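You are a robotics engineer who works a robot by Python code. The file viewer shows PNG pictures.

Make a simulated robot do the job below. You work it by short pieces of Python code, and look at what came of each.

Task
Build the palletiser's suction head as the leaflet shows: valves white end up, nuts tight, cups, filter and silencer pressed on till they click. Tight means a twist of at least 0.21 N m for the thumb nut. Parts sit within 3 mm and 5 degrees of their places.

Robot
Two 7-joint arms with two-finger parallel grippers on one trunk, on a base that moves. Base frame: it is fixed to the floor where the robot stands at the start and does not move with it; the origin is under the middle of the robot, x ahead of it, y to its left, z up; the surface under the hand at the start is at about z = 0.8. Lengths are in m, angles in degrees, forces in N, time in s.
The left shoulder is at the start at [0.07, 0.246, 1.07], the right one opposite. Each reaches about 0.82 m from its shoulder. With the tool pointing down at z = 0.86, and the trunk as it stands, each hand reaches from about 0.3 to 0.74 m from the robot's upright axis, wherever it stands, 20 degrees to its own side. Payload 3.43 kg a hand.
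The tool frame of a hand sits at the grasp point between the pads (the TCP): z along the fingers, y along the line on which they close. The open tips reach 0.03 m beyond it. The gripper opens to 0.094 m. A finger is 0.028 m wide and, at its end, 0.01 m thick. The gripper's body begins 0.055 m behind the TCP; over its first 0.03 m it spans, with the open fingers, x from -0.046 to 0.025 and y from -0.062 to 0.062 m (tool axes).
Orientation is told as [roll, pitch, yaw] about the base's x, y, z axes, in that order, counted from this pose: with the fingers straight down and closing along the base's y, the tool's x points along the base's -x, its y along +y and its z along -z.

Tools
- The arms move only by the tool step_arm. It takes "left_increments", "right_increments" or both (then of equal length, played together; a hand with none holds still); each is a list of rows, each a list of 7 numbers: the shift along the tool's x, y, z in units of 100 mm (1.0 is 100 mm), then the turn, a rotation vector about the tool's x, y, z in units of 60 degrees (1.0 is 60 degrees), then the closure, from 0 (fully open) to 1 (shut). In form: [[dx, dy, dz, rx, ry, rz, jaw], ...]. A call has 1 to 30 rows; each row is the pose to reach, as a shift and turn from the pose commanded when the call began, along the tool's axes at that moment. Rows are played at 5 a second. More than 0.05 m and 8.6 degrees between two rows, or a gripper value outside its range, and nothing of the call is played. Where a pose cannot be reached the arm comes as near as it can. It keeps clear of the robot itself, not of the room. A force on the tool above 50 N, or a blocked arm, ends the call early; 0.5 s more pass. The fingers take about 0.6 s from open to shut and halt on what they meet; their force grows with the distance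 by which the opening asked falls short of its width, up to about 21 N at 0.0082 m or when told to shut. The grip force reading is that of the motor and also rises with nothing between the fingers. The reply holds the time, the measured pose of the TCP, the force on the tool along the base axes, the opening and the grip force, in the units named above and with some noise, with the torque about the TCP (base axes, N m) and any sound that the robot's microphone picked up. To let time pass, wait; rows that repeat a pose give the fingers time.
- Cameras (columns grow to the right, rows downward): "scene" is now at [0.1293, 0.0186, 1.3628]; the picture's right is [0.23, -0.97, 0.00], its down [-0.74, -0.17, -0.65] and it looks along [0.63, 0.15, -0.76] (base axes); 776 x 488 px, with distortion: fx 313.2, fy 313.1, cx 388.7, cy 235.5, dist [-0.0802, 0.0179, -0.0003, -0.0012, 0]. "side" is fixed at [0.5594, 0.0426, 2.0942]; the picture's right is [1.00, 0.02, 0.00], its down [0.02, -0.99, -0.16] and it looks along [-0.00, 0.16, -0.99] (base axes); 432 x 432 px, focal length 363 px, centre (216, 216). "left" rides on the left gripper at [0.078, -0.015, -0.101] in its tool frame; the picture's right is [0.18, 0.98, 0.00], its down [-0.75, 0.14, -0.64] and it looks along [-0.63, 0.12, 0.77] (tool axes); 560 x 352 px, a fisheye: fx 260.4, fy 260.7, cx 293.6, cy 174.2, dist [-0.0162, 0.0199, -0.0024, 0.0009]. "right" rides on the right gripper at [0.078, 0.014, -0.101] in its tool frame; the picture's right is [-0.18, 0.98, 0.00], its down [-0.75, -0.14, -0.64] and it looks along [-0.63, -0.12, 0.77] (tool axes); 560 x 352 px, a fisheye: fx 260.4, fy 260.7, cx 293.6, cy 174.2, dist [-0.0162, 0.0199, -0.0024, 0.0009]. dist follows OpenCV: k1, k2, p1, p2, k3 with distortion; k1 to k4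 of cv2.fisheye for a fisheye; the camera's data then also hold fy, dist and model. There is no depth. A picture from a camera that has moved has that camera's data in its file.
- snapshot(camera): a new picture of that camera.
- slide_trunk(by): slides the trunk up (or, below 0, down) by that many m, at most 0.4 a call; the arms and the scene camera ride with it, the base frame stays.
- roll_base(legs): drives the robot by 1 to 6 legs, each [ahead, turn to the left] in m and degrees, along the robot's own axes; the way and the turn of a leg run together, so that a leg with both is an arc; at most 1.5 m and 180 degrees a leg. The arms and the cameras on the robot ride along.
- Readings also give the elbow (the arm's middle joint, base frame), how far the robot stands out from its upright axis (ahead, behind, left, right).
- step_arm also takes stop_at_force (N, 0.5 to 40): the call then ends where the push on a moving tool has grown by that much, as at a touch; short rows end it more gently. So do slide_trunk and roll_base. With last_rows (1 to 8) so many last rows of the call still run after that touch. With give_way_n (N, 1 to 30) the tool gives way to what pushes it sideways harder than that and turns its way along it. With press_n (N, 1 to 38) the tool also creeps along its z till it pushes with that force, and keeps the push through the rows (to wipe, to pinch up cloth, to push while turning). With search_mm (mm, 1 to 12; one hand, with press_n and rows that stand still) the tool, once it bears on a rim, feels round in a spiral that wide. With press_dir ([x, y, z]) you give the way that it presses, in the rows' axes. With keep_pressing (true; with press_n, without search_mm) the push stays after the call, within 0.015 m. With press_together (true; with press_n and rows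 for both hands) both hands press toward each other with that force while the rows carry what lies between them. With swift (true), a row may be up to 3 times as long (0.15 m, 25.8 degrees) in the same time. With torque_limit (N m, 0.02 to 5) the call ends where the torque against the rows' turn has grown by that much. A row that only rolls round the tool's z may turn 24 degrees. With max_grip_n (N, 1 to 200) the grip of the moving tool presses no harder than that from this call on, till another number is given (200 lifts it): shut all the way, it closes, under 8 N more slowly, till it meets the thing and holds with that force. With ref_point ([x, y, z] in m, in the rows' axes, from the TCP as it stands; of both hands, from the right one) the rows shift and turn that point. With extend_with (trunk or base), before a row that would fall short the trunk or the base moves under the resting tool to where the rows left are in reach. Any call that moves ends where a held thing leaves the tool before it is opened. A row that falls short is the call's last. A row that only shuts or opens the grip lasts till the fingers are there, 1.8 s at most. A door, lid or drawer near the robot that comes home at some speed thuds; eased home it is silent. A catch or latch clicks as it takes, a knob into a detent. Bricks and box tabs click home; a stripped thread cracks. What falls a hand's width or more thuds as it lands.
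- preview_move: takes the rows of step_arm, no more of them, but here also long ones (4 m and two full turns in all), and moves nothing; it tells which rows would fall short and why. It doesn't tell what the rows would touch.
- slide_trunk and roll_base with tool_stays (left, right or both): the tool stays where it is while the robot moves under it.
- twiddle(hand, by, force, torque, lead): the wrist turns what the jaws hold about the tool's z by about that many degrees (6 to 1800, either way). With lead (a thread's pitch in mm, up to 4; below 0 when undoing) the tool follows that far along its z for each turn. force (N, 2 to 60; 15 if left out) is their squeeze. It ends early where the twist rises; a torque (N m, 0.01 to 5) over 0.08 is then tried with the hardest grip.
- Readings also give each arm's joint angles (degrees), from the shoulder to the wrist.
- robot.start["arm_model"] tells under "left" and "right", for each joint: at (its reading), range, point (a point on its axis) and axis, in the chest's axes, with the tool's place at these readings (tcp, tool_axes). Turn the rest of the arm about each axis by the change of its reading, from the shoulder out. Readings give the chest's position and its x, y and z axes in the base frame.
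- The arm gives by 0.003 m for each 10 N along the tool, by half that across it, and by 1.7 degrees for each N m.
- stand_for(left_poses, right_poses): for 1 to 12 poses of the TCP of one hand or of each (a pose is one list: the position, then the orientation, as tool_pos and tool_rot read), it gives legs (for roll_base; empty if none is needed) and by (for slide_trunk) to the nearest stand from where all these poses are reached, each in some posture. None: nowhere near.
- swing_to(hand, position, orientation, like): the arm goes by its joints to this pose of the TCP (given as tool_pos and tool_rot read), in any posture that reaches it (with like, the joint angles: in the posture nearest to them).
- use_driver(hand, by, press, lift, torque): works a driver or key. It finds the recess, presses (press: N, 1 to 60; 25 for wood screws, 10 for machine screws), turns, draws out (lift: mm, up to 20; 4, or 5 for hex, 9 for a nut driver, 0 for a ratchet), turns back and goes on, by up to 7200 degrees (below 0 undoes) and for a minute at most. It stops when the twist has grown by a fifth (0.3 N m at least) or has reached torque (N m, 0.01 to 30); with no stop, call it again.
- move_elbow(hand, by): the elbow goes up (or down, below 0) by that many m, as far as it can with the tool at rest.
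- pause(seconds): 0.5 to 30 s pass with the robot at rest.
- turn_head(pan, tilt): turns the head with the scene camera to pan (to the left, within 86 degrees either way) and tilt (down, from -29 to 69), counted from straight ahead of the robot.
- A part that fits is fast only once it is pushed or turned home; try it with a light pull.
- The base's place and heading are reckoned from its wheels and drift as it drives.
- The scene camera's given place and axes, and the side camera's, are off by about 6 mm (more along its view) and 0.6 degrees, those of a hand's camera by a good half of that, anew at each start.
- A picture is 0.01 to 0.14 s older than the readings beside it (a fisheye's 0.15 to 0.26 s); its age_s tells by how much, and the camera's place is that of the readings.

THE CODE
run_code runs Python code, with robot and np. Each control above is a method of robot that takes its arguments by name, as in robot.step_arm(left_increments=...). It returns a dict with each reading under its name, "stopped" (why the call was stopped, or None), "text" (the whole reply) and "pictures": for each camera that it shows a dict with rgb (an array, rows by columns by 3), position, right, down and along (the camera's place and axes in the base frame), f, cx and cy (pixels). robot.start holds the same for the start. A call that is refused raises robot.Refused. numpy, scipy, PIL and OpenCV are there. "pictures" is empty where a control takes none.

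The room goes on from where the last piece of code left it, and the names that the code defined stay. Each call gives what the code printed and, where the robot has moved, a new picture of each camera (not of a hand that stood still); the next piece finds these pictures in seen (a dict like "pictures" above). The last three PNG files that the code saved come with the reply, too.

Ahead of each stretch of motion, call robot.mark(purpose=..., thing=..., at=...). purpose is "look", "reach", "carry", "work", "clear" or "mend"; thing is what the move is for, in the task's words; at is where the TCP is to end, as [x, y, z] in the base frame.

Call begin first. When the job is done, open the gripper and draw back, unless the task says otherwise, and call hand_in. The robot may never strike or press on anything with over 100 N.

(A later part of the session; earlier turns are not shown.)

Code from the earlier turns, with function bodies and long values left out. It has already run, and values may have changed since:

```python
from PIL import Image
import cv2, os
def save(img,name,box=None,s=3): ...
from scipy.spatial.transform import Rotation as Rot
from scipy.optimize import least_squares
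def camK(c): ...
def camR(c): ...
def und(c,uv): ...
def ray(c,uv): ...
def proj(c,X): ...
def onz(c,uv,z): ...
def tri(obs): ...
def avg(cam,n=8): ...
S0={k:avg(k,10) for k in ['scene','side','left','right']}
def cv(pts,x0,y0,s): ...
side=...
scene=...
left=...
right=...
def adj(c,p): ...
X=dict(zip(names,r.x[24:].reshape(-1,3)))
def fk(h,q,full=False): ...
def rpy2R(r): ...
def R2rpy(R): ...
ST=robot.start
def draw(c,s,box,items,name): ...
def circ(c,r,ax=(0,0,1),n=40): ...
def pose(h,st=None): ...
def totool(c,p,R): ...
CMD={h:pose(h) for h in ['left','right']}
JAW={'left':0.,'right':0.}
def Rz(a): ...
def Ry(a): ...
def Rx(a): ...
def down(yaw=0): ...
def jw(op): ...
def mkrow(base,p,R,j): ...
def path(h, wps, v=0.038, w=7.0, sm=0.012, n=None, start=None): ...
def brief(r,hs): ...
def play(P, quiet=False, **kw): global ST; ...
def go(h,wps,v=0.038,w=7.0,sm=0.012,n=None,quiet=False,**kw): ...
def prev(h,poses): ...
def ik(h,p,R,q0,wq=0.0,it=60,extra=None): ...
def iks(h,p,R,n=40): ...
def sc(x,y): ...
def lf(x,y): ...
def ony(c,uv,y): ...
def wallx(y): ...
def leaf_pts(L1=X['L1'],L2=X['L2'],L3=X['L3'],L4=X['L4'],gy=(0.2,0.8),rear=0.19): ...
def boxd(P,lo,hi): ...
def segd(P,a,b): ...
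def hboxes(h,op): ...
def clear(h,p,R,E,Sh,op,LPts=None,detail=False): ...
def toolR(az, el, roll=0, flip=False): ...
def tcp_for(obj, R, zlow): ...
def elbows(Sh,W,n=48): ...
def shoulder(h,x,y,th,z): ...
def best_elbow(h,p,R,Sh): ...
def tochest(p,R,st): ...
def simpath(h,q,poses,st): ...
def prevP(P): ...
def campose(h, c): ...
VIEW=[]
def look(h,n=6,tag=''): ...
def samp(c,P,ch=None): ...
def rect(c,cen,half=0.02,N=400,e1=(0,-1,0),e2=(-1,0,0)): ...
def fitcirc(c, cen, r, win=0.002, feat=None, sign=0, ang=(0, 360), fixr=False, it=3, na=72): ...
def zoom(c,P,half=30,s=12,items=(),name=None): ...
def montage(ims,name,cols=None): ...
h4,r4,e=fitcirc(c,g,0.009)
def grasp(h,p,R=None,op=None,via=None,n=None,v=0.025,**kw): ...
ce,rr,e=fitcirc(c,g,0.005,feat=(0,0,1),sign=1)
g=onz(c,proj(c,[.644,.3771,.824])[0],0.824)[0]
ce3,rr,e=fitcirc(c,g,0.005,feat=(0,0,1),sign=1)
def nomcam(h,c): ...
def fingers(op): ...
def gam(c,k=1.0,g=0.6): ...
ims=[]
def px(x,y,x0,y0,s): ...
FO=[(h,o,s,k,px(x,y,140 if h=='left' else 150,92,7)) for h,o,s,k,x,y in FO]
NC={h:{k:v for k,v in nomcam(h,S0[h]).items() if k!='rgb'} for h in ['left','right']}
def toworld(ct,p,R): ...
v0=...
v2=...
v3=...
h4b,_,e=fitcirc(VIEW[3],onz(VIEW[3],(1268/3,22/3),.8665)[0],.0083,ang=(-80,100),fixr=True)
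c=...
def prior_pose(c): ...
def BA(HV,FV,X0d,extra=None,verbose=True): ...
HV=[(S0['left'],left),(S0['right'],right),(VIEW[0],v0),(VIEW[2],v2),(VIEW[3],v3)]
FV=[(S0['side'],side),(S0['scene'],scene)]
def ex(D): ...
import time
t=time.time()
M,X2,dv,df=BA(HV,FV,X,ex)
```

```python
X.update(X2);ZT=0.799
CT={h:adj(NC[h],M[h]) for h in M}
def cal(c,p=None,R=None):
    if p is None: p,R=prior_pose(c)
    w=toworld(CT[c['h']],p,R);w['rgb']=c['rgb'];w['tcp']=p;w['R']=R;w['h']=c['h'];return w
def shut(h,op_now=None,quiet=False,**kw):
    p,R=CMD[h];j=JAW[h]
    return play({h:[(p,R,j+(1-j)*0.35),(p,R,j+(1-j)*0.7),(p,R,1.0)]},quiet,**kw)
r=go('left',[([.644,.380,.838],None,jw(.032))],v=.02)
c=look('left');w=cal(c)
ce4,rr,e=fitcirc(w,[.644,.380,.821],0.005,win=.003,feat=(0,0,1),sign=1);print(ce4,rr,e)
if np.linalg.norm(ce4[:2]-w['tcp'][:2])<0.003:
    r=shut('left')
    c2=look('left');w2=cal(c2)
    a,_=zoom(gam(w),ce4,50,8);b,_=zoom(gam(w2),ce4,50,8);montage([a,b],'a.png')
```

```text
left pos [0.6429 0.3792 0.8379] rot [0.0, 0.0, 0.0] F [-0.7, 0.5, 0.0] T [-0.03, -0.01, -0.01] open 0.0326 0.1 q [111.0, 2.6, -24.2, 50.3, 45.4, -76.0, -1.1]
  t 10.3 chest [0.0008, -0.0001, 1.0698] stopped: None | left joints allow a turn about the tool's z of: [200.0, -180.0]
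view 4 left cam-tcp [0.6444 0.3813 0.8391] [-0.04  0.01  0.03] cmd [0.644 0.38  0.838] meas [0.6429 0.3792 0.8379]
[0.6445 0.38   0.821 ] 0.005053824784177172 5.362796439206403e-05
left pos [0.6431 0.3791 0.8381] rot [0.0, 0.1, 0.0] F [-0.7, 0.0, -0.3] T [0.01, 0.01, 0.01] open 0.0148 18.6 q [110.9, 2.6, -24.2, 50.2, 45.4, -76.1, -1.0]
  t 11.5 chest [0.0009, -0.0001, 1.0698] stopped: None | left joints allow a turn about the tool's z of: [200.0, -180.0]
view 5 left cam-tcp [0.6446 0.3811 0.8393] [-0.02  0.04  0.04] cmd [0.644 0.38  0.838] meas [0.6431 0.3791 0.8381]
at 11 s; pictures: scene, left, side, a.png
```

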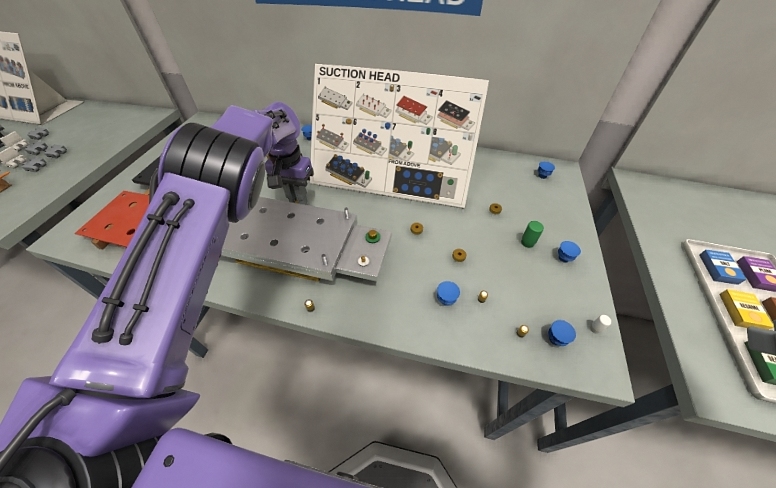

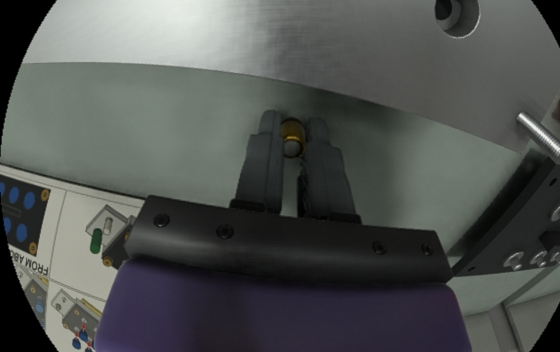

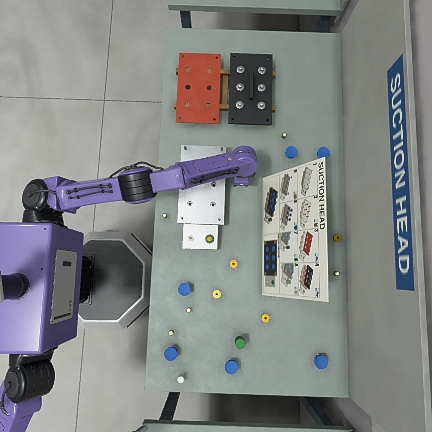

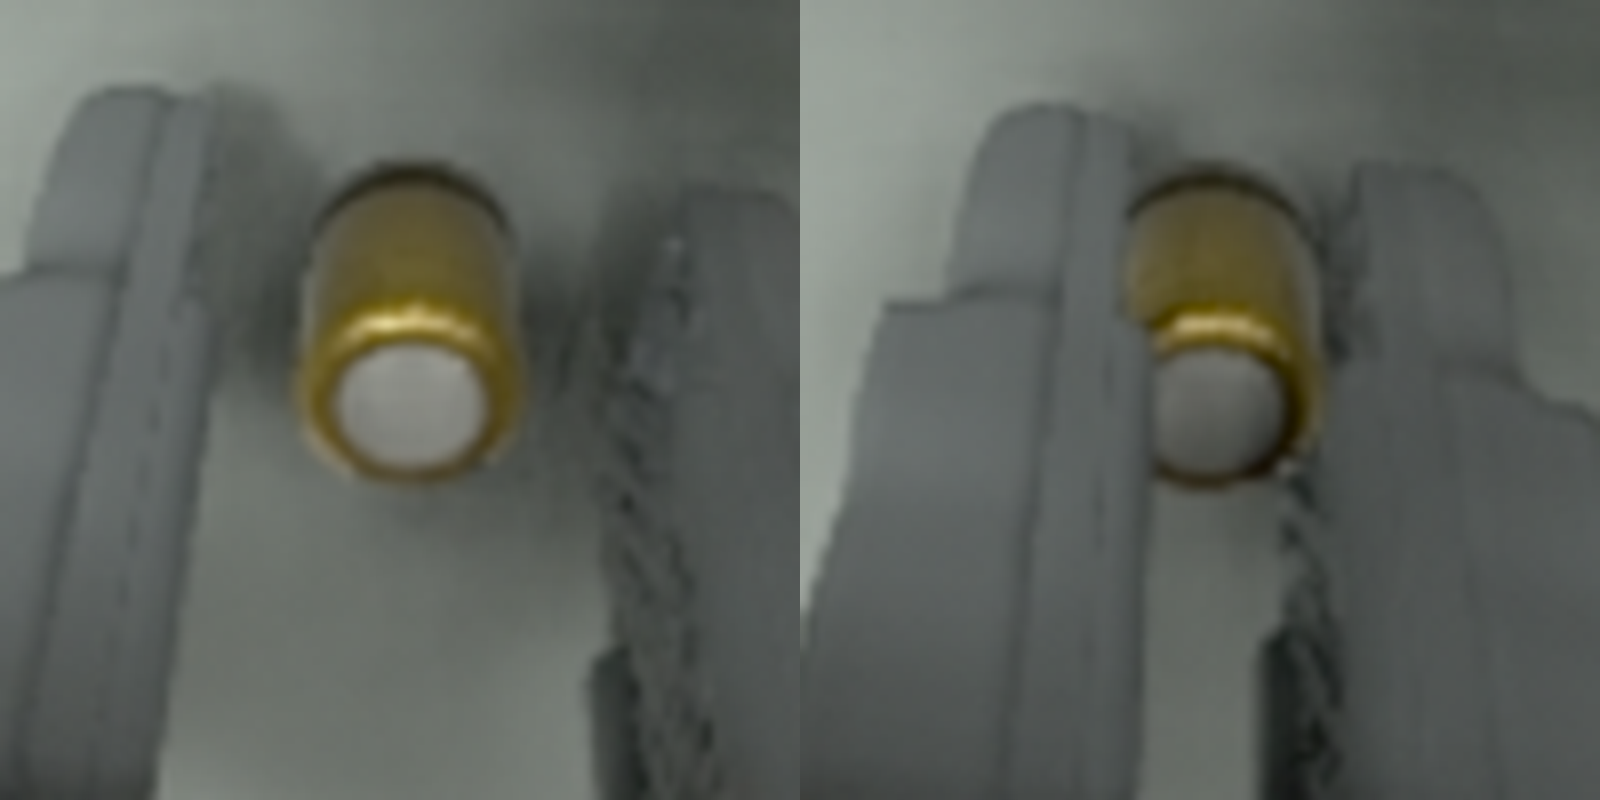

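```python
def intool(w,P): return w['R'].T@(np.asarray(P)-w['tcp'])
ce5,rr,e=fitcirc(w2,ce4,0.005,win=.0015,feat=(0,0,1),sign=1,ang=(-10,190),fixr=True);print(ce5,e)
vin=intool(w2,ce5);print('valve top in tool',vin)
robot.mark(purpose='carry',thing='valve',at=[.5517,.346,.894])
r=go('left',[([.644,.380,.925],),([.5517,.346,.93],),([.5517,.346,.916],)],v=.035,sm=.012)
c=look('left');w=cal(c)
for n in ['H4','H6']:
    ce,rr,e=fitcirc(w,X[n],.0085,win=.003);print(n,ce,rr,e)
save(gam(w,1,.8)['rgb'],'a.png',(100,0,500,220),4)
```

```text
[0.6451 0.3805 0.821 ] 0.00012472257519627087
valve top in tool [-0.0012  0.0005  0.0175]
left pos [0.5522 0.346  0.9169] rot [0.0, 0.1, 0.0] F [-0.2, 0.1, -0.5] T [0.0, -0.03, 0.01] open 0.0149 18.5 q [137.7, -8.0, -24.0, 87.6, 44.3, -67.2, -9.7]
  t 13.6 chest [0.0008, -0.0, 1.0694] stopped: None | left joints allow a turn about the tool's z of: [220.0, -120.0]
view 6 left cam-tcp [0.5522 0.3464 0.9172] [-0.04  0.12  0.03] cmd [0.5517 0.346  0.916 ] meas [0.5522 0.346  0.9169]
H4 [0.5537 0.4165 0.8627] 0.008608750173947364 0.00013567386365079915
H6 [0.5513 0.2759 0.8627] 0.008805431249029067 7.185522542284091e-05
at 14 s; pictures: scene, left, side, a.png
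```

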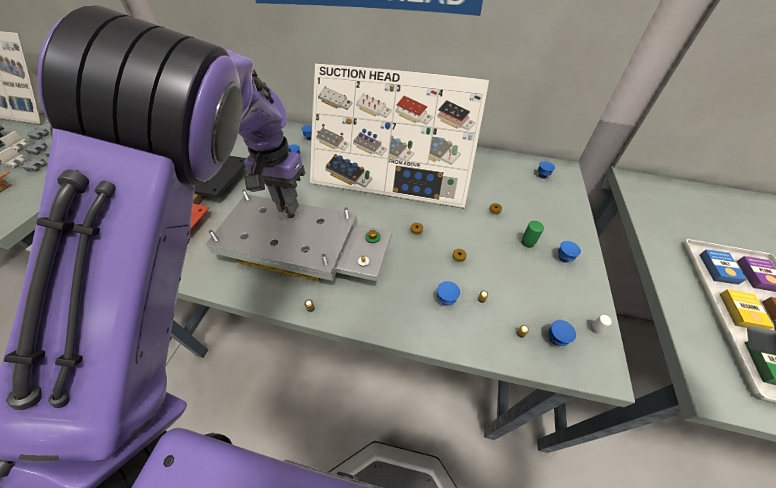

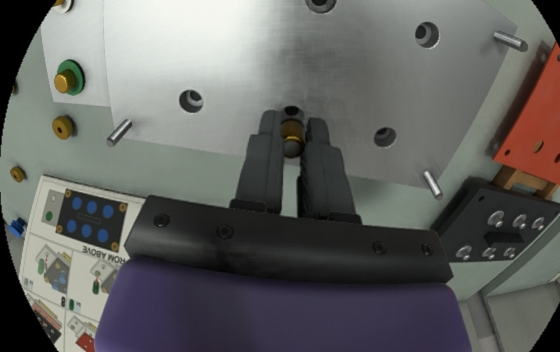

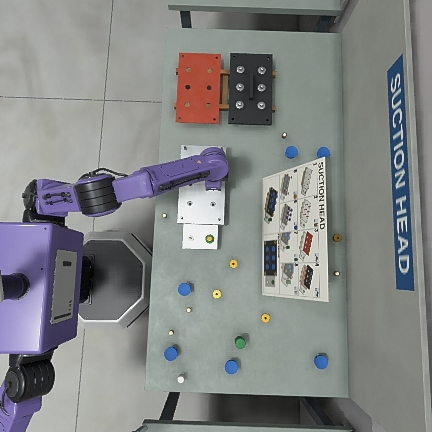

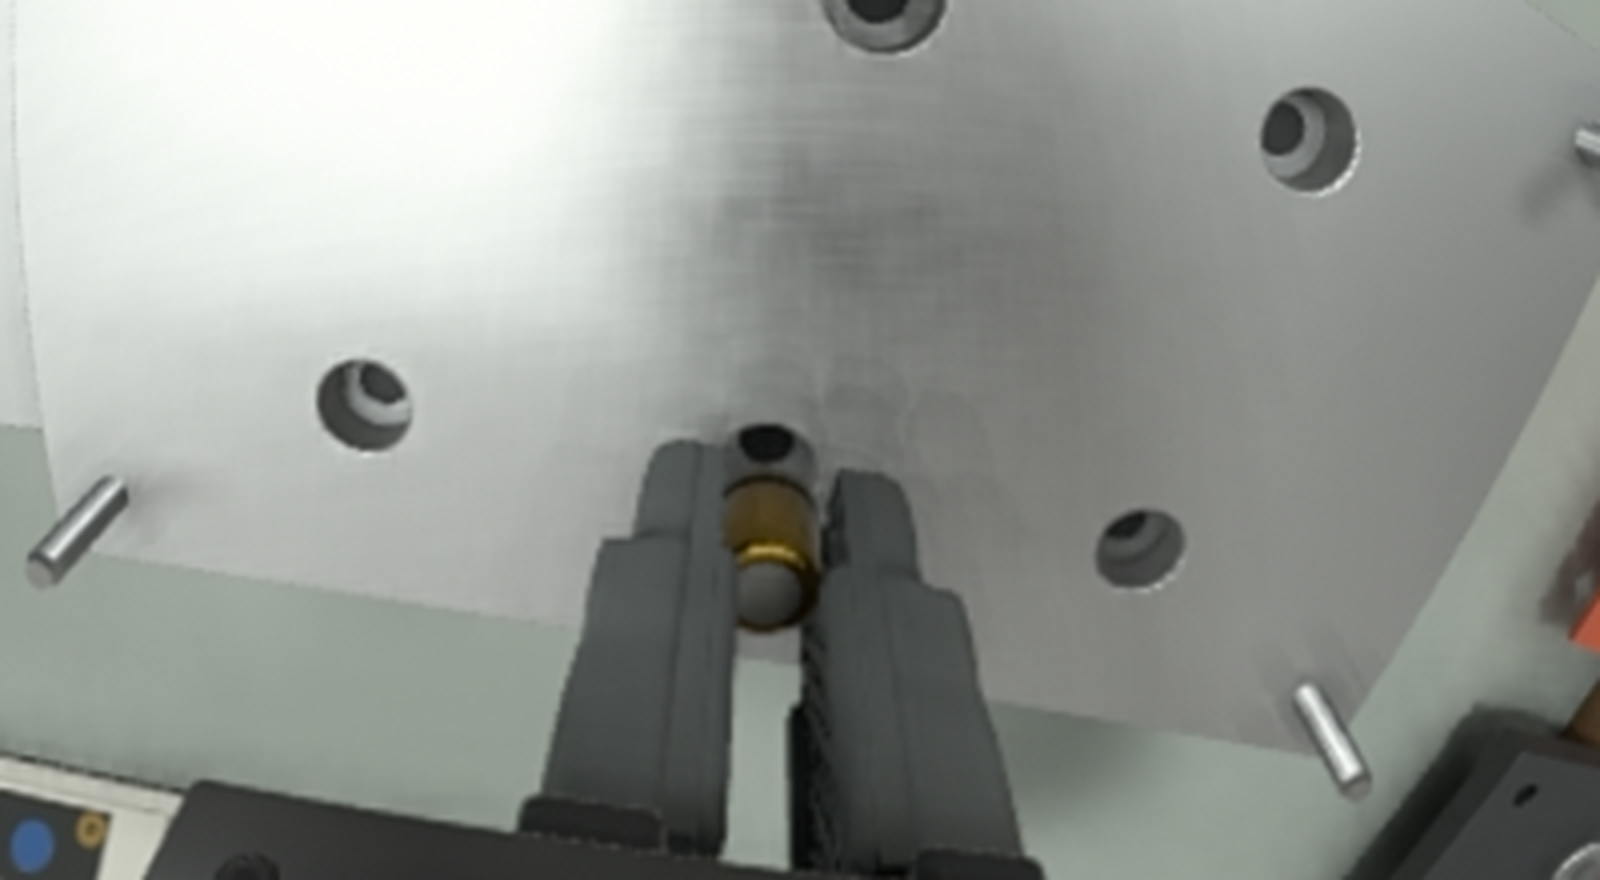

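```python
HM={'H1':(-.04,.07),'H2':(-.04,0),'H3':(-.04,-.07),'H4':(.04,.07),'H5':(.04,0),'H6':(.04,-.07)}
def fitplane(w,obs,model,x0,fixz=False,fixyaw=False):
    # obs: name->world point seen (any depth); model: name->(x,y[,dz]); returns x,y,z,yaw
    ns=list(obs);uv=proj(w,np.array([obs[n] for n in ns]));Pm=np.array([list(model[n])+[0]*(3-len(model[n])) for n in ns])
    def f(x): return np.r_[(proj(w,Pm@Rz(x[3]).T+x[:3])-uv).ravel()/0.2,(x[2]-x0[2])/(1e-5 if fixz else .002),(x[3]-x0[3])/(1e-3 if fixyaw else 0.5)]
    o=least_squares(f,x0);return o.x,np.round(o.fun[:-2]*0.2,2)
def bp(B,xy,dz=0): return B[:3]+Rz(B[3])@np.array([xy[0],xy[1],dz])
B=np.array([.512,.3468,.8627,-1.0])
obs={}
for n in ['H1','H4','H6']:
    ce,rr,e=fitcirc(w,bp(B,HM[n]),.0087,win=.002);obs[n]=ce;print(n,ce,rr,e)
ce,rr,e=fitcirc(w,bp(B,HM['H2']),.0087,win=.002,ang=(-90,90),fixr=True);obs['H2']=ce;print(ce,e)
ce,rr,e=fitcirc(w,bp(B,HM['H5']),.0087,win=.0015,ang=(120,240),fixr=True);print('H5 direct',ce,e)
B,rs=fitplane(w,obs,HM,B);print(B,rs)
vin=np.array([-.0008,.0003,.0175])
tgt=bp(B,HM['H5']);vw=w['tcp']+w['R']@vin;d=tgt-vw;print(tgt,vw,d)
zin=B[2]+0.0315-w['tcp'][2]
p=CMD['left'][0]+[d[0],d[1],0]
r=go('left',[(p+[0,0,-.008],),(p+[0,0,zin],)],v=.006,sm=0,stop_at_force=4)
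c=look('left');w=cal(c);a,_=zoom(gam(w),tgt,50,10);montage([a],'a.png')
```

```text
H1 [0.4734 0.4179 0.8627] 0.008746662616667305 6.42347672610397e-05
H4 [0.5537 0.4165 0.8627] 0.008608419417317747 0.00014218584376053856
H6 [0.5513 0.276  0.8627] 0.008803455786561212 9.054525178149372e-05
[0.4725 0.3477 0.8627] 5.921143630448645e-05
H5 direct [0.5526 0.3462 0.8627] 3.958993179702604e-05
[ 0.5123  0.3469  0.8632 -0.9909] [-0.13  0.15 -0.06  0.07  0.15  0.15  0.03 -0.35]
[0.5523 0.3462 0.8632] [0.5528 0.3464 0.8992] [-0.0005 -0.0002 -0.036 ]
left pos [0.5502 0.3457 0.9037] rot [0.0, 0.0, 0.0] F [-0.7, -0.7, 0.4] T [0.0, -0.08, -0.03] open 0.0149 18.3 q [136.5, -7.6, -23.5, 88.0, 43.8, -64.9, -10.7]
  t 15.2 chest [0.0006, -0.0003, 1.0694] stopped: stopped in row 6 (left hand): the force on the tool changed by as much as was asked; the commanded pose now lies on the row's line, as far along as the tool got | left joints allow a turn about the tool's z of: [220.0, -130.0] / stopped in row 6 (left hand): the force on the tool changed by as much as was asked; the commanded pose now lies on the row's line, as far along as the tool got
view 7 left cam-tcp [0.5505 0.3458 0.9038] [-0.06  0.11  0.02] cmd [0.5502 0.3457 0.9037] meas [0.5502 0.3457 0.9037]
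at 15 s; pictures: scene, left, side, a.png
```

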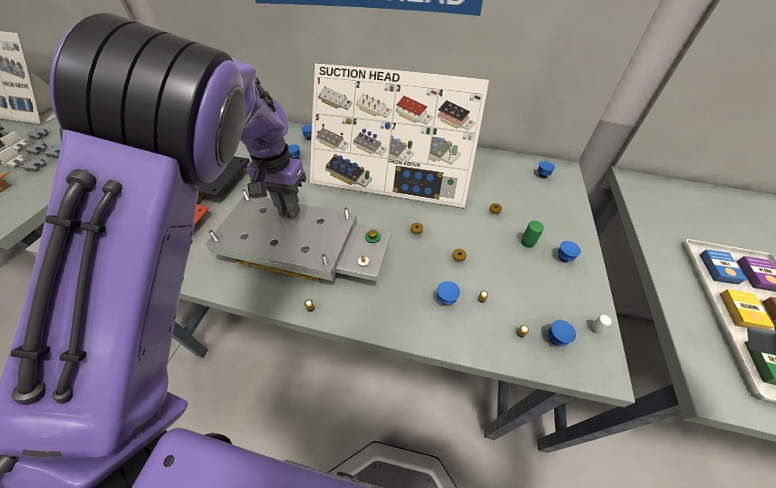

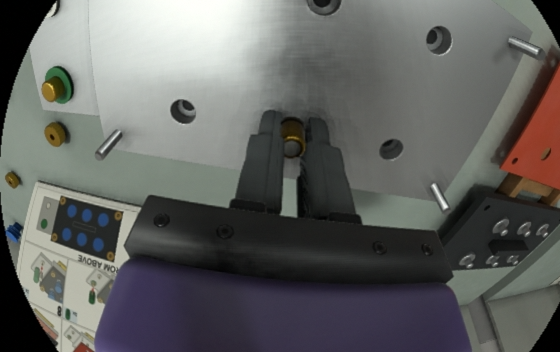

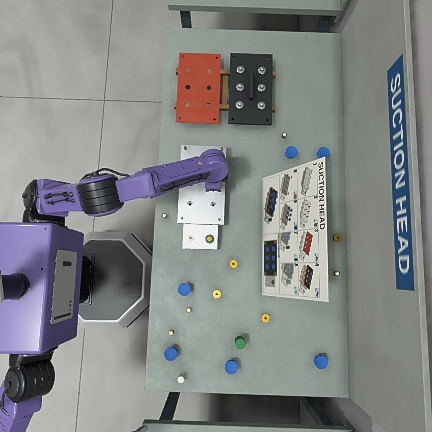

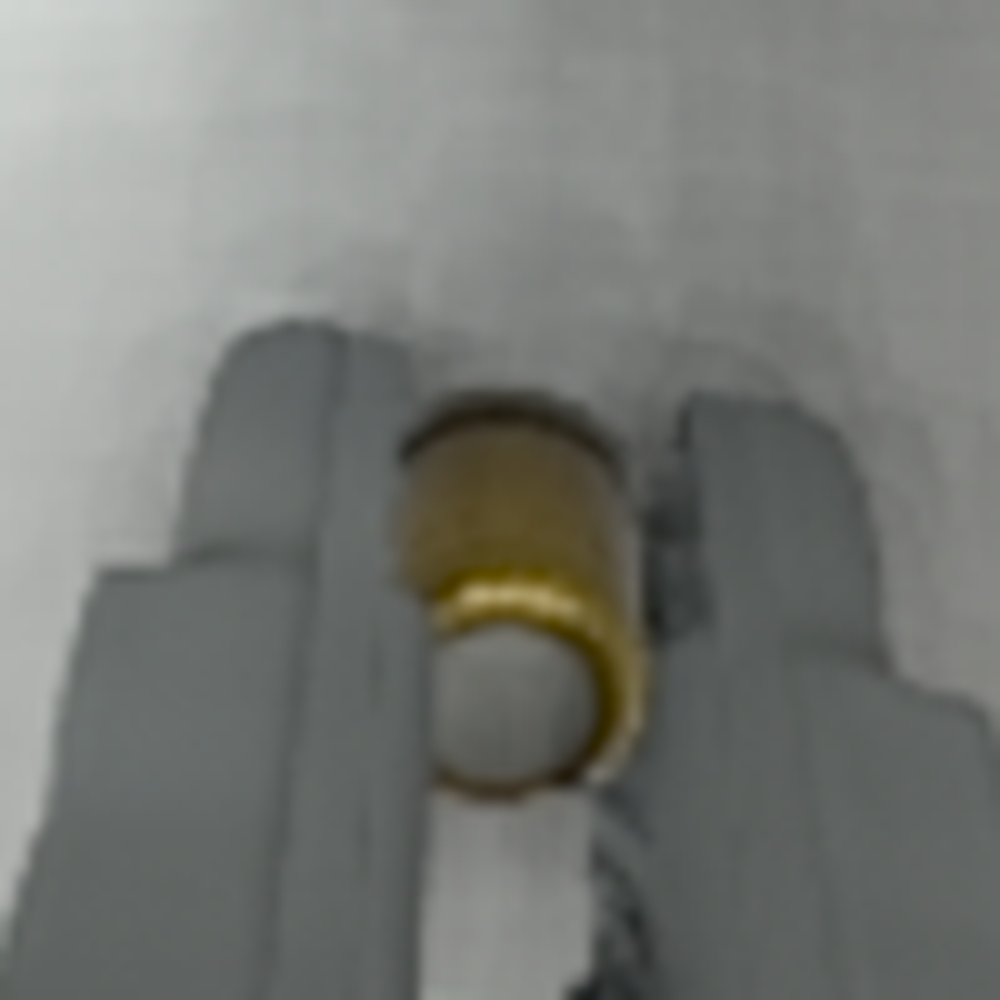

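```python
def basefit(w,B0,skip=(),verbose=True):
    obs={}
    for n in HM:
        if n in skip: continue
        g=bp(B0,HM[n]);uv=proj(w,circ(g,.0105,n=12))
        if uv[:,1].min()<1 or uv[:,0].min()<25 or uv[:,0].max()>555: continue
        # hidden by the hand?
        ct=totool(w,w['tcp'],w['R']);pt=intool(w,g);dirn=pt-ct['position'];k=(-.03-ct['position'][2])/dirn[2];q=ct['position']+k*dirn
        if q[0]<0.0: continue
        ce,rr,e=fitcirc(w,g,.0087,win=.0025)
        if abs(rr-.0087)<.0005 and e<.0002: obs[n]=ce
        if verbose: print(' ',n,ce,round(rr,5),round(e,5))
    Bn,rs=fitplane(w,obs,HM,B0)
    if verbose: print('base',Bn,rs)
    return Bn
B7=basefit(w,B,skip=['H5'])
ce,rr,e=fitcirc(w,w['tcp']+w['R']@vin,0.005,win=.0015,feat=(0,0,1),sign=1,ang=(0,200),fixr=True);print('valve',ce,e,intool(w,ce))
tgt=bp(B7,HM['H5']);print(tgt)
ceb,rr,e=fitcirc(w,tgt,.0087,win=.001,ang=(130,230),fixr=True,feat=(1,1,1),sign=-1);print(ceb)
vb=ce-[0,0,.022]
a,_=zoom(gam(w),tgt,24,20,[(circ(tgt,.0087),(255,0,0),'l'),(circ(ce,.005),(0,255,0),'l'),(circ(vb,.008),(0,255,0),'l'),(circ(ce-[0,0,.002],.008),(0,255,255),'l')])
b,_=zoom(gam(w),tgt,24,20);montage([a,b],'a.png')
print(ST['text'])
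```

```text
H1 [0.4718 0.4191 0.8632] 0.00891 7e-05
  H4 [0.5534 0.4175 0.8632] 0.00874 0.00017
  H6 [0.5509 0.2747 0.8632] 0.00894 0.00012
base [ 0.5105  0.3466  0.8661 -1.015 ] [-0.08 -0.02  0.07  0.08  0.02 -0.05]
valve [0.5515 0.3463 0.8862] 8.585449652475903e-05 [-0.0013  0.0005  0.0175]
[0.5505 0.3458 0.8661]
[0.5506 0.3459 0.8661]
clock: 15.2
left_tool_pos: [0.5502, 0.3457, 0.9037]
left_tool_rot: [0.0, 0.0, 0.0]
left_ft_force: [-0.7, -0.7, 0.4]
left_ft_torque: [0.0, -0.08, -0.03]
left_opening: 0.0149
left_gripper_force: 18.3
left_joint angles: [136.5, -7.6, -23.5, 88.0, 43.8, -64.9, -10.7]
left_elbow: [0.2891, 0.2177, 1.2581]
right_tool_pos: [0.3613, -0.4199, 1.0195]
right_tool_rot: [0.0, 39.9, -155.1]
right_ft_force: [-0.3, 0.0, -0.5]
right_ft_torque: [-0.01, 0.01, 0.0]
right_opening: 0.0351
right_gripper_force: 0.1
right_joint angles: [120.0, 122.5, 88.5, 133.6, 74.7, 94.7, -39.5]
right_elbow: [-0.0425, -0.5078, 1.0045]
left joints allow a turn about the tool's z of: [220.0, -130.0]
trunk travel left (down, up): [-0.65, 0.19]
robot x, y, heading: [-0.0003, 0.0047, 0.1]
stands out: [0.602, 0.272, 0.401, 0.566]
chest position: [0.0006, -0.0003, 1.0694]
chest axes: [[1.0, -0.0001, 0.0002], [0.0001, 1.0, 0.0003], [-0.0002, -0.0003, 1.0]]
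head pan, tilt: [13.1, 49.5]
stopped in row 6 (left hand): the force on the tool changed by as much as was asked; the commanded pose now lies on the row's line, as far along as the tool got
at 15 s; pictures: a.png
```

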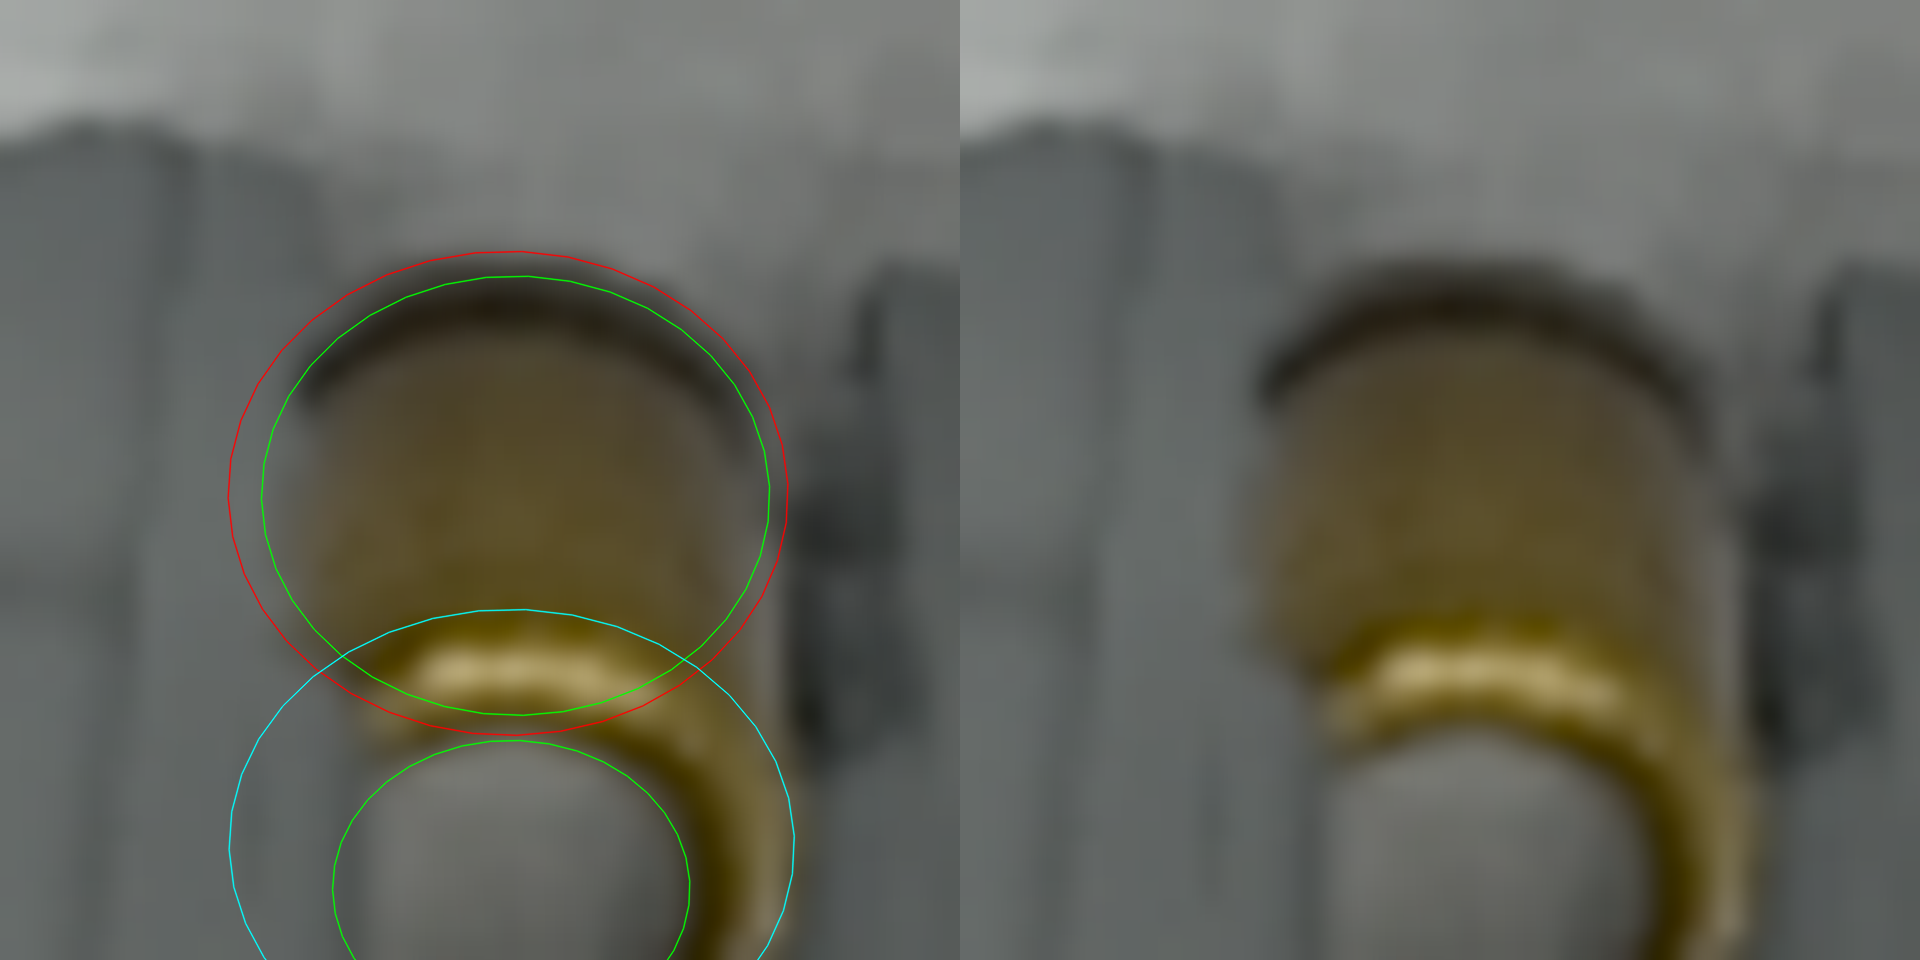

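```python
r=robot.pause(seconds=0.5);ST=r;brief(r,['left'])
c=look('left');w=cal(c);print(c['age_s'],VIEW[7]['age_s'],np.abs(c['rgb']-VIEW[7]['rgb']).mean())
B8=basefit(w,B,skip=['H5'])
tgt=bp(B8,HM['H5']);print(tgt)
ce,rr,e=fitcirc(w,w['tcp']+w['R']@vin,0.005,win=.0015,feat=(0,0,1),sign=1,ang=(0,200),fixr=True);print('valve',ce,e,intool(w,ce))
a,_=zoom(gam(w),tgt,24,20,[(circ(tgt,.0087),(255,0,0),'l'),(circ(ce,.005),(0,255,0),'l'),(circ(ce-[0,0,.022],.008),(0,255,0),'l')])
b,_=zoom(gam(w),tgt,24,20);montage([a,b],'a.png')
```

```text
left pos [0.5503 0.3459 0.9036] rot [0.0, 0.0, 0.0] F [0.1, -0.4, 0.6] T [-0.02, 0.02, -0.03] open 0.0149 19.0 q [136.5, -7.6, -23.5, 88.0, 43.8, -65.0, -10.6]
  t 15.8 chest [0.0008, -0.0002, 1.0694] stopped: None | 
view 8 left cam-tcp [0.5506 0.3459 0.9038] [-0.07  0.15  0.03] cmd [0.5502 0.3457 0.9037] meas [0.5503 0.3459 0.9036]
0.209 0.199 2.9966655956890333
  H1 [0.4728 0.4183 0.8632] 0.0088 6e-05
  H4 [0.5536 0.4168 0.8632] 0.00865 0.00019
  H6 [0.5512 0.2755 0.8632] 0.00883 0.00011
base [ 0.5116  0.3467  0.8646 -1.0057] [-0.08 -0.02  0.07  0.08  0.01 -0.05]
[0.5516 0.346  0.8646]
valve [0.5516 0.3463 0.8862] 7.885800403285333e-05 [-0.0013  0.0005  0.0175]
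at 16 s; pictures: scene, side, a.png
```

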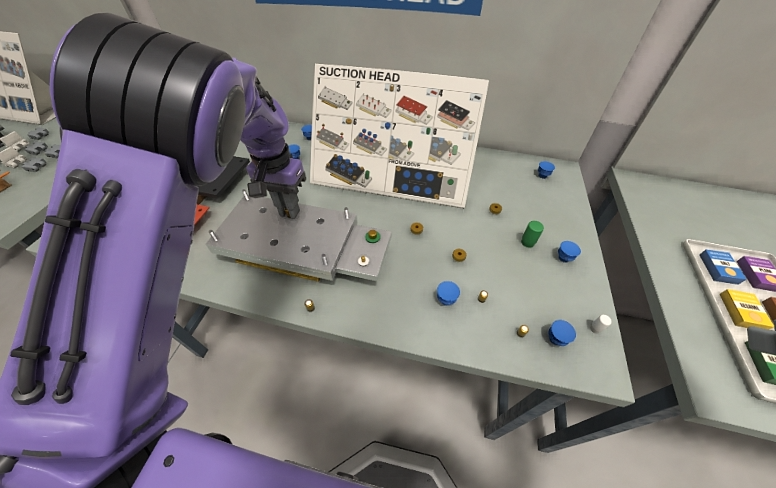

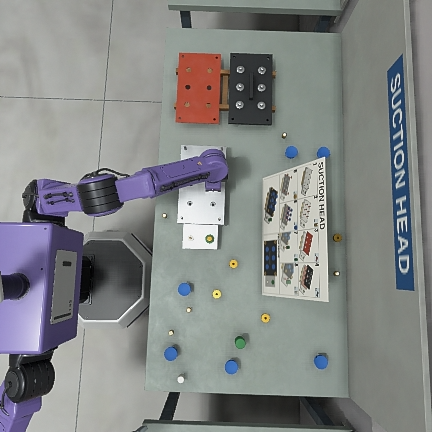

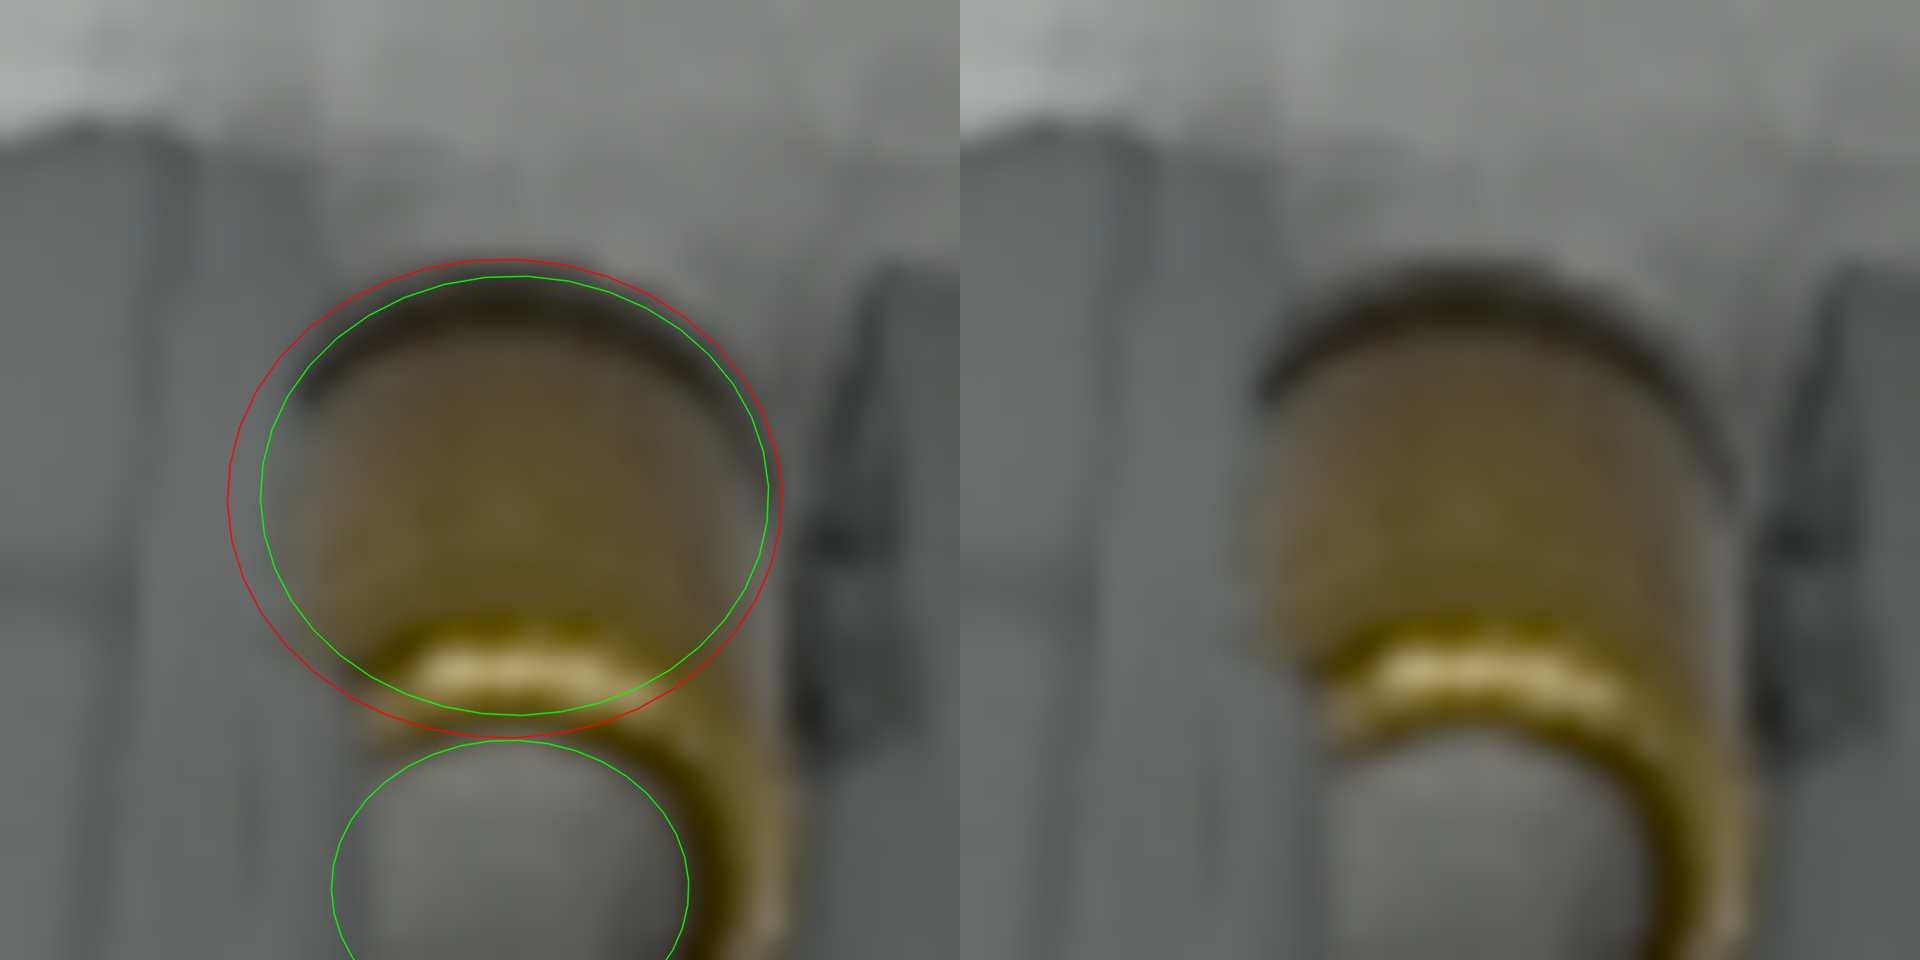

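```python
B=B8.copy()
p=CMD['left'][0]+[-.0001,-.0002,-.0080]
r=go('left',[(p,)],v=.003,stop_at_force=8)
def settle(h=None):
    global ST
    ST=robot.pause(seconds=0.5);return ST
def lookS(h,n=5):
    settle();c=look(h,n);c['settled']=True;return cal(c)
print(r['text'].split('\n')[3:6])
```

```text
left pos [0.5508 0.3446 0.895 ] rot [0.1, 0.0, 0.0] F [2.3, 0.5, 0.8] T [0.01, -0.06, 0.0] open 0.0149 19.0 q [135.8, -7.6, -23.3, 88.1, 43.7, -63.8, -11.1]
  t 17.0 chest [0.001, -0.0001, 1.0694] stopped: None | left joints allow a turn about the tool's z of: [220.0, -140.0]
['left_ft_force: [2.3, 0.5, 0.8]', 'left_ft_torque: [0.01, -0.06, 0.0]', 'left_opening: 0.0149']
at 17 s; pictures: scene, left, side
```

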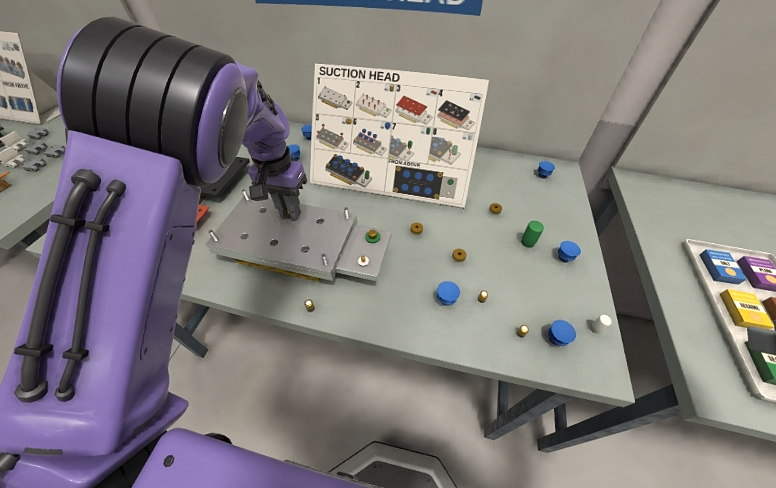

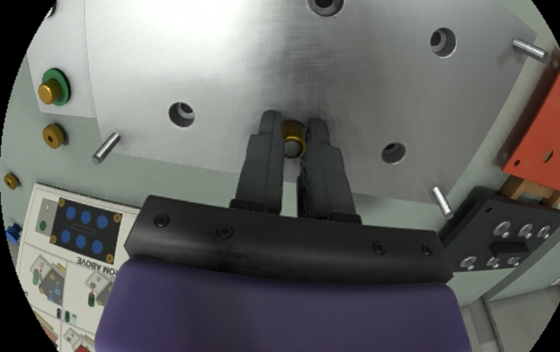

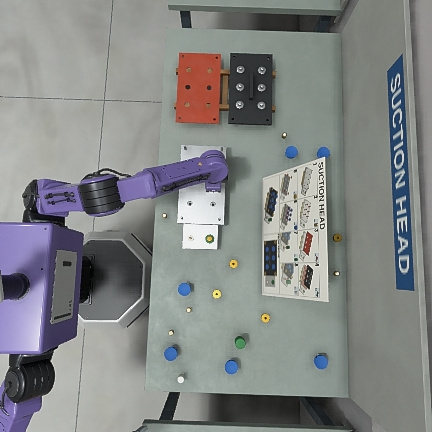

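```python
def release(h,op,quiet=True):
    p,R=CMD[h];return play({h:[(p,R,jw(op))]},quiet)
robot.mark(purpose='clear',thing='valve',at=[.55,.345,.935])
release('left',.032)
p=CMD['left'][0]
robot.mark(purpose='reach',thing='valve',at=[.378,.2406,.838])
pp=path('left',[(p+[0,0,.045],),([.378,.2406,.945],),([.378,.2406,.868],)],v=.038,sm=.014)
prevP({'left':pp})
r=play({'left':pp})
w=lookS('left')
ce,rr,e=fitcirc(w,onz(w,proj(w,X['V1'])[0],.822)[0],0.005,win=.003,feat=(0,0,1),sign=1);print(ce,rr,e)
a,_=zoom(gam(w),ce,40,10,[(circ(ce,rr),(255,0,0),'l')]);b,_=zoom(gam(w),bp(B,HM['H5']),40,10);montage([a,b],'a.png')
```

```text
every row is in reach
left pos [0.3775 0.2422 0.8648] rot [0.1, 0.0, 0.0] F [0.7, -0.6, -0.3] T [0.0, 0.01, -0.01] open 0.0314 0.0 q [142.8, 59.2, 31.0, 132.8, -56.2, -78.6, 80.2]
  t 22.0 chest [0.0007, -0.0001, 1.0697] stopped: None | left joints allow a turn about the tool's z of: [260.0, -190.0]
view 9 left cam-tcp [0.3776 0.242  0.866 ] [ 0.11 -0.    0.14] cmd [0.378  0.2406 0.868 ] meas [0.3775 0.2423 0.8646]
[0.3794 0.2416 0.822 ] 0.005108619189173377 7.127427575700379e-05
at 23 s; pictures: scene, left, side, a.png
```

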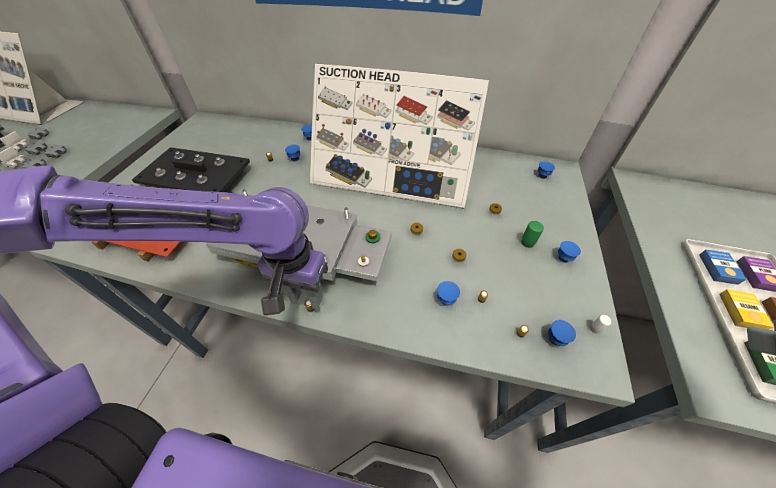

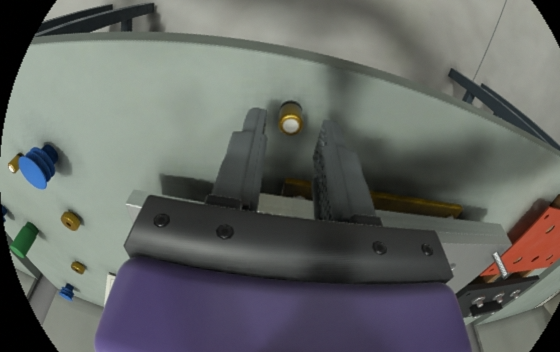

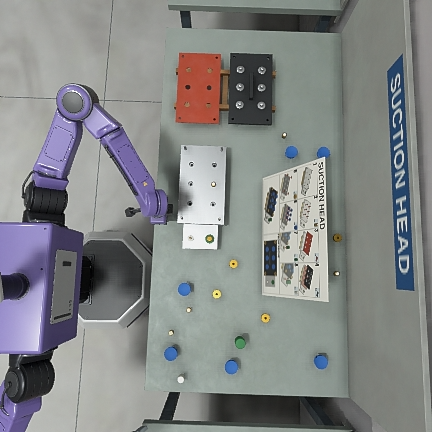

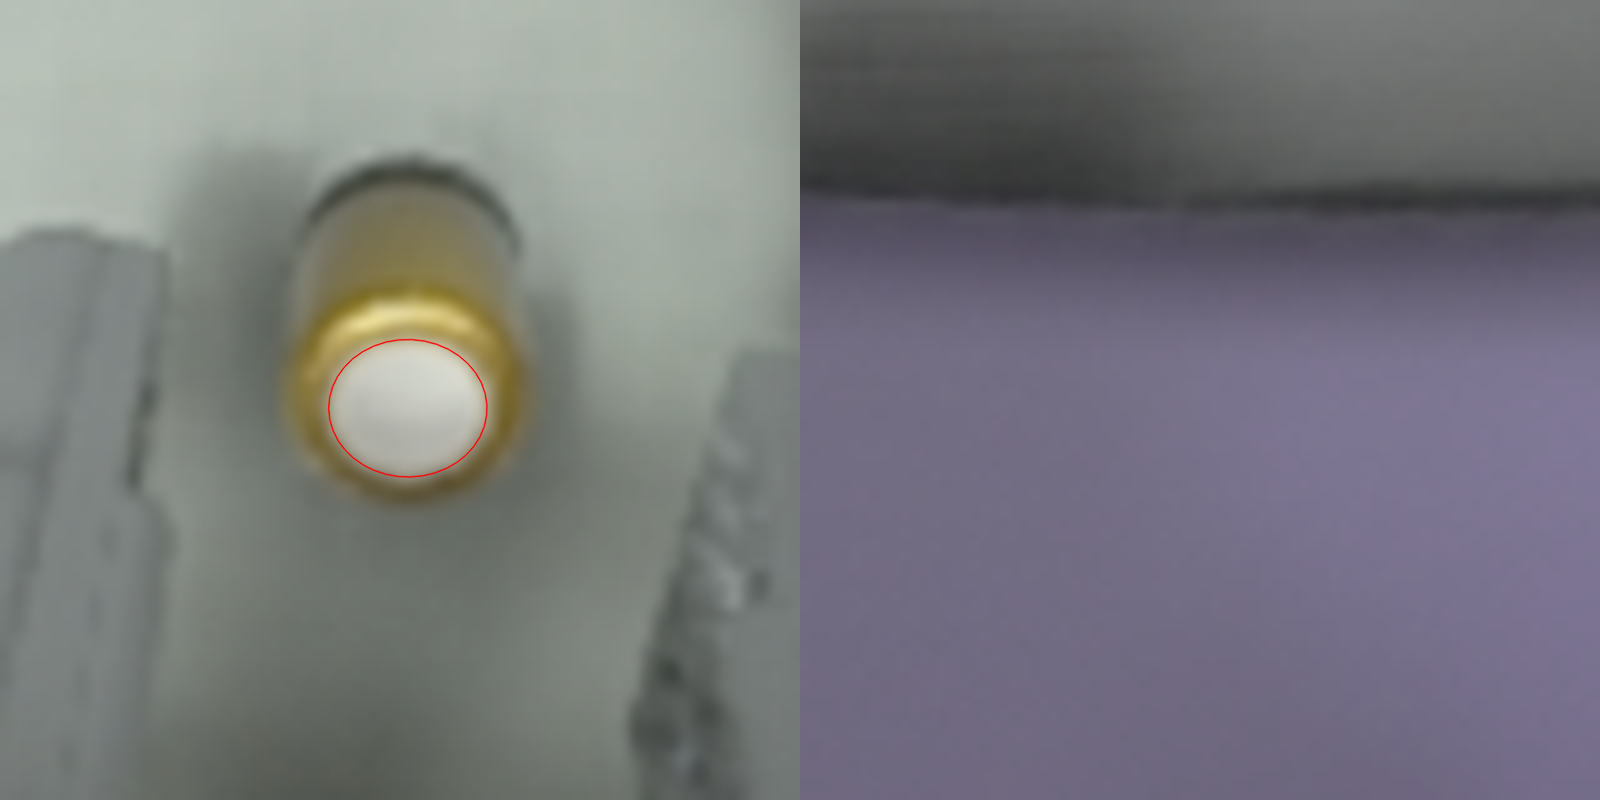

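```python
def prior_pose(c):
    return (c['tcp']+c['meas'][0])/2,Rot.from_matrix([c['R'],c['meas'][1]]).mean().as_matrix()
def lookS(h,n=5,sync=True,wait=True):
    if wait: settle()
    c=look(h,n);c['settled']=wait;w=cal(c)
    if sync: CMD[h]=(w['tcp'].copy(),w['R'].copy())
    return w
w=cal(VIEW[-1]);CMD['left']=(w['tcp'].copy(),w['R'].copy())
def valvetop(w,g,z=.822,win=.003):
    ce,rr,e=fitcirc(w,onz(w,proj(w,g)[0],z)[0],0.005,win=win,feat=(0,0,1),sign=1);print('valve',ce,round(rr,5),round(e,5));return ce
ce=valvetop(w,X['V1'])
r=go('left',[([ce[0],ce[1],.8385],down())],v=.02)
r=shut('left')
w=lookS('left',wait=False)
ce5,rr,e=fitcirc(w,ce,0.005,win=.002,feat=(0,0,1),sign=1,ang=(-10,190),fixr=True);vin=intool(w,ce5);print(ce5,e,vin)
a,_=zoom(gam(w),ce,40,10,[(circ(ce5,rr),(255,0,0),'l')]);montage([a],'a.png')
```

```text
valve [0.3788 0.2421 0.822 ] 0.00508 7e-05
left pos [0.38   0.2411 0.839 ] rot [0.1, 0.0, 0.0] F [-0.3, -1.0, 0.1] T [-0.02, 0.0, -0.02] open 0.0314 0.2 q [138.4, 57.6, 30.2, 131.8, -61.2, -74.0, 79.9]
  t 23.6 chest [0.0008, -0.0001, 1.0697] stopped: None | left joints allow a turn about the tool's z of: [260.0, -190.0]
left pos [0.3801 0.241  0.8389] rot [0.1, 0.0, 0.0] F [-0.2, -0.1, -0.1] T [-0.02, 0.0, -0.02] open 0.0149 18.1 q [138.3, 57.6, 30.2, 131.7, -61.2, -74.0, 79.9]
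  t 24.7 chest [0.0007, -0.0001, 1.0697] stopped: None | left joints allow a turn about the tool's z of: [260.0, -190.0]
view 10 left cam-tcp [0.3813 0.242  0.8399] [ 0.16 -0.11  0.06] cmd [0.3788 0.2421 0.8385] meas [0.3801 0.241  0.8389]
[0.3796 0.242  0.822 ] 4.3073253853845224e-05 [0.0011 0.0004 0.0174]
at 25 s; pictures: scene, left, side, a.png
```

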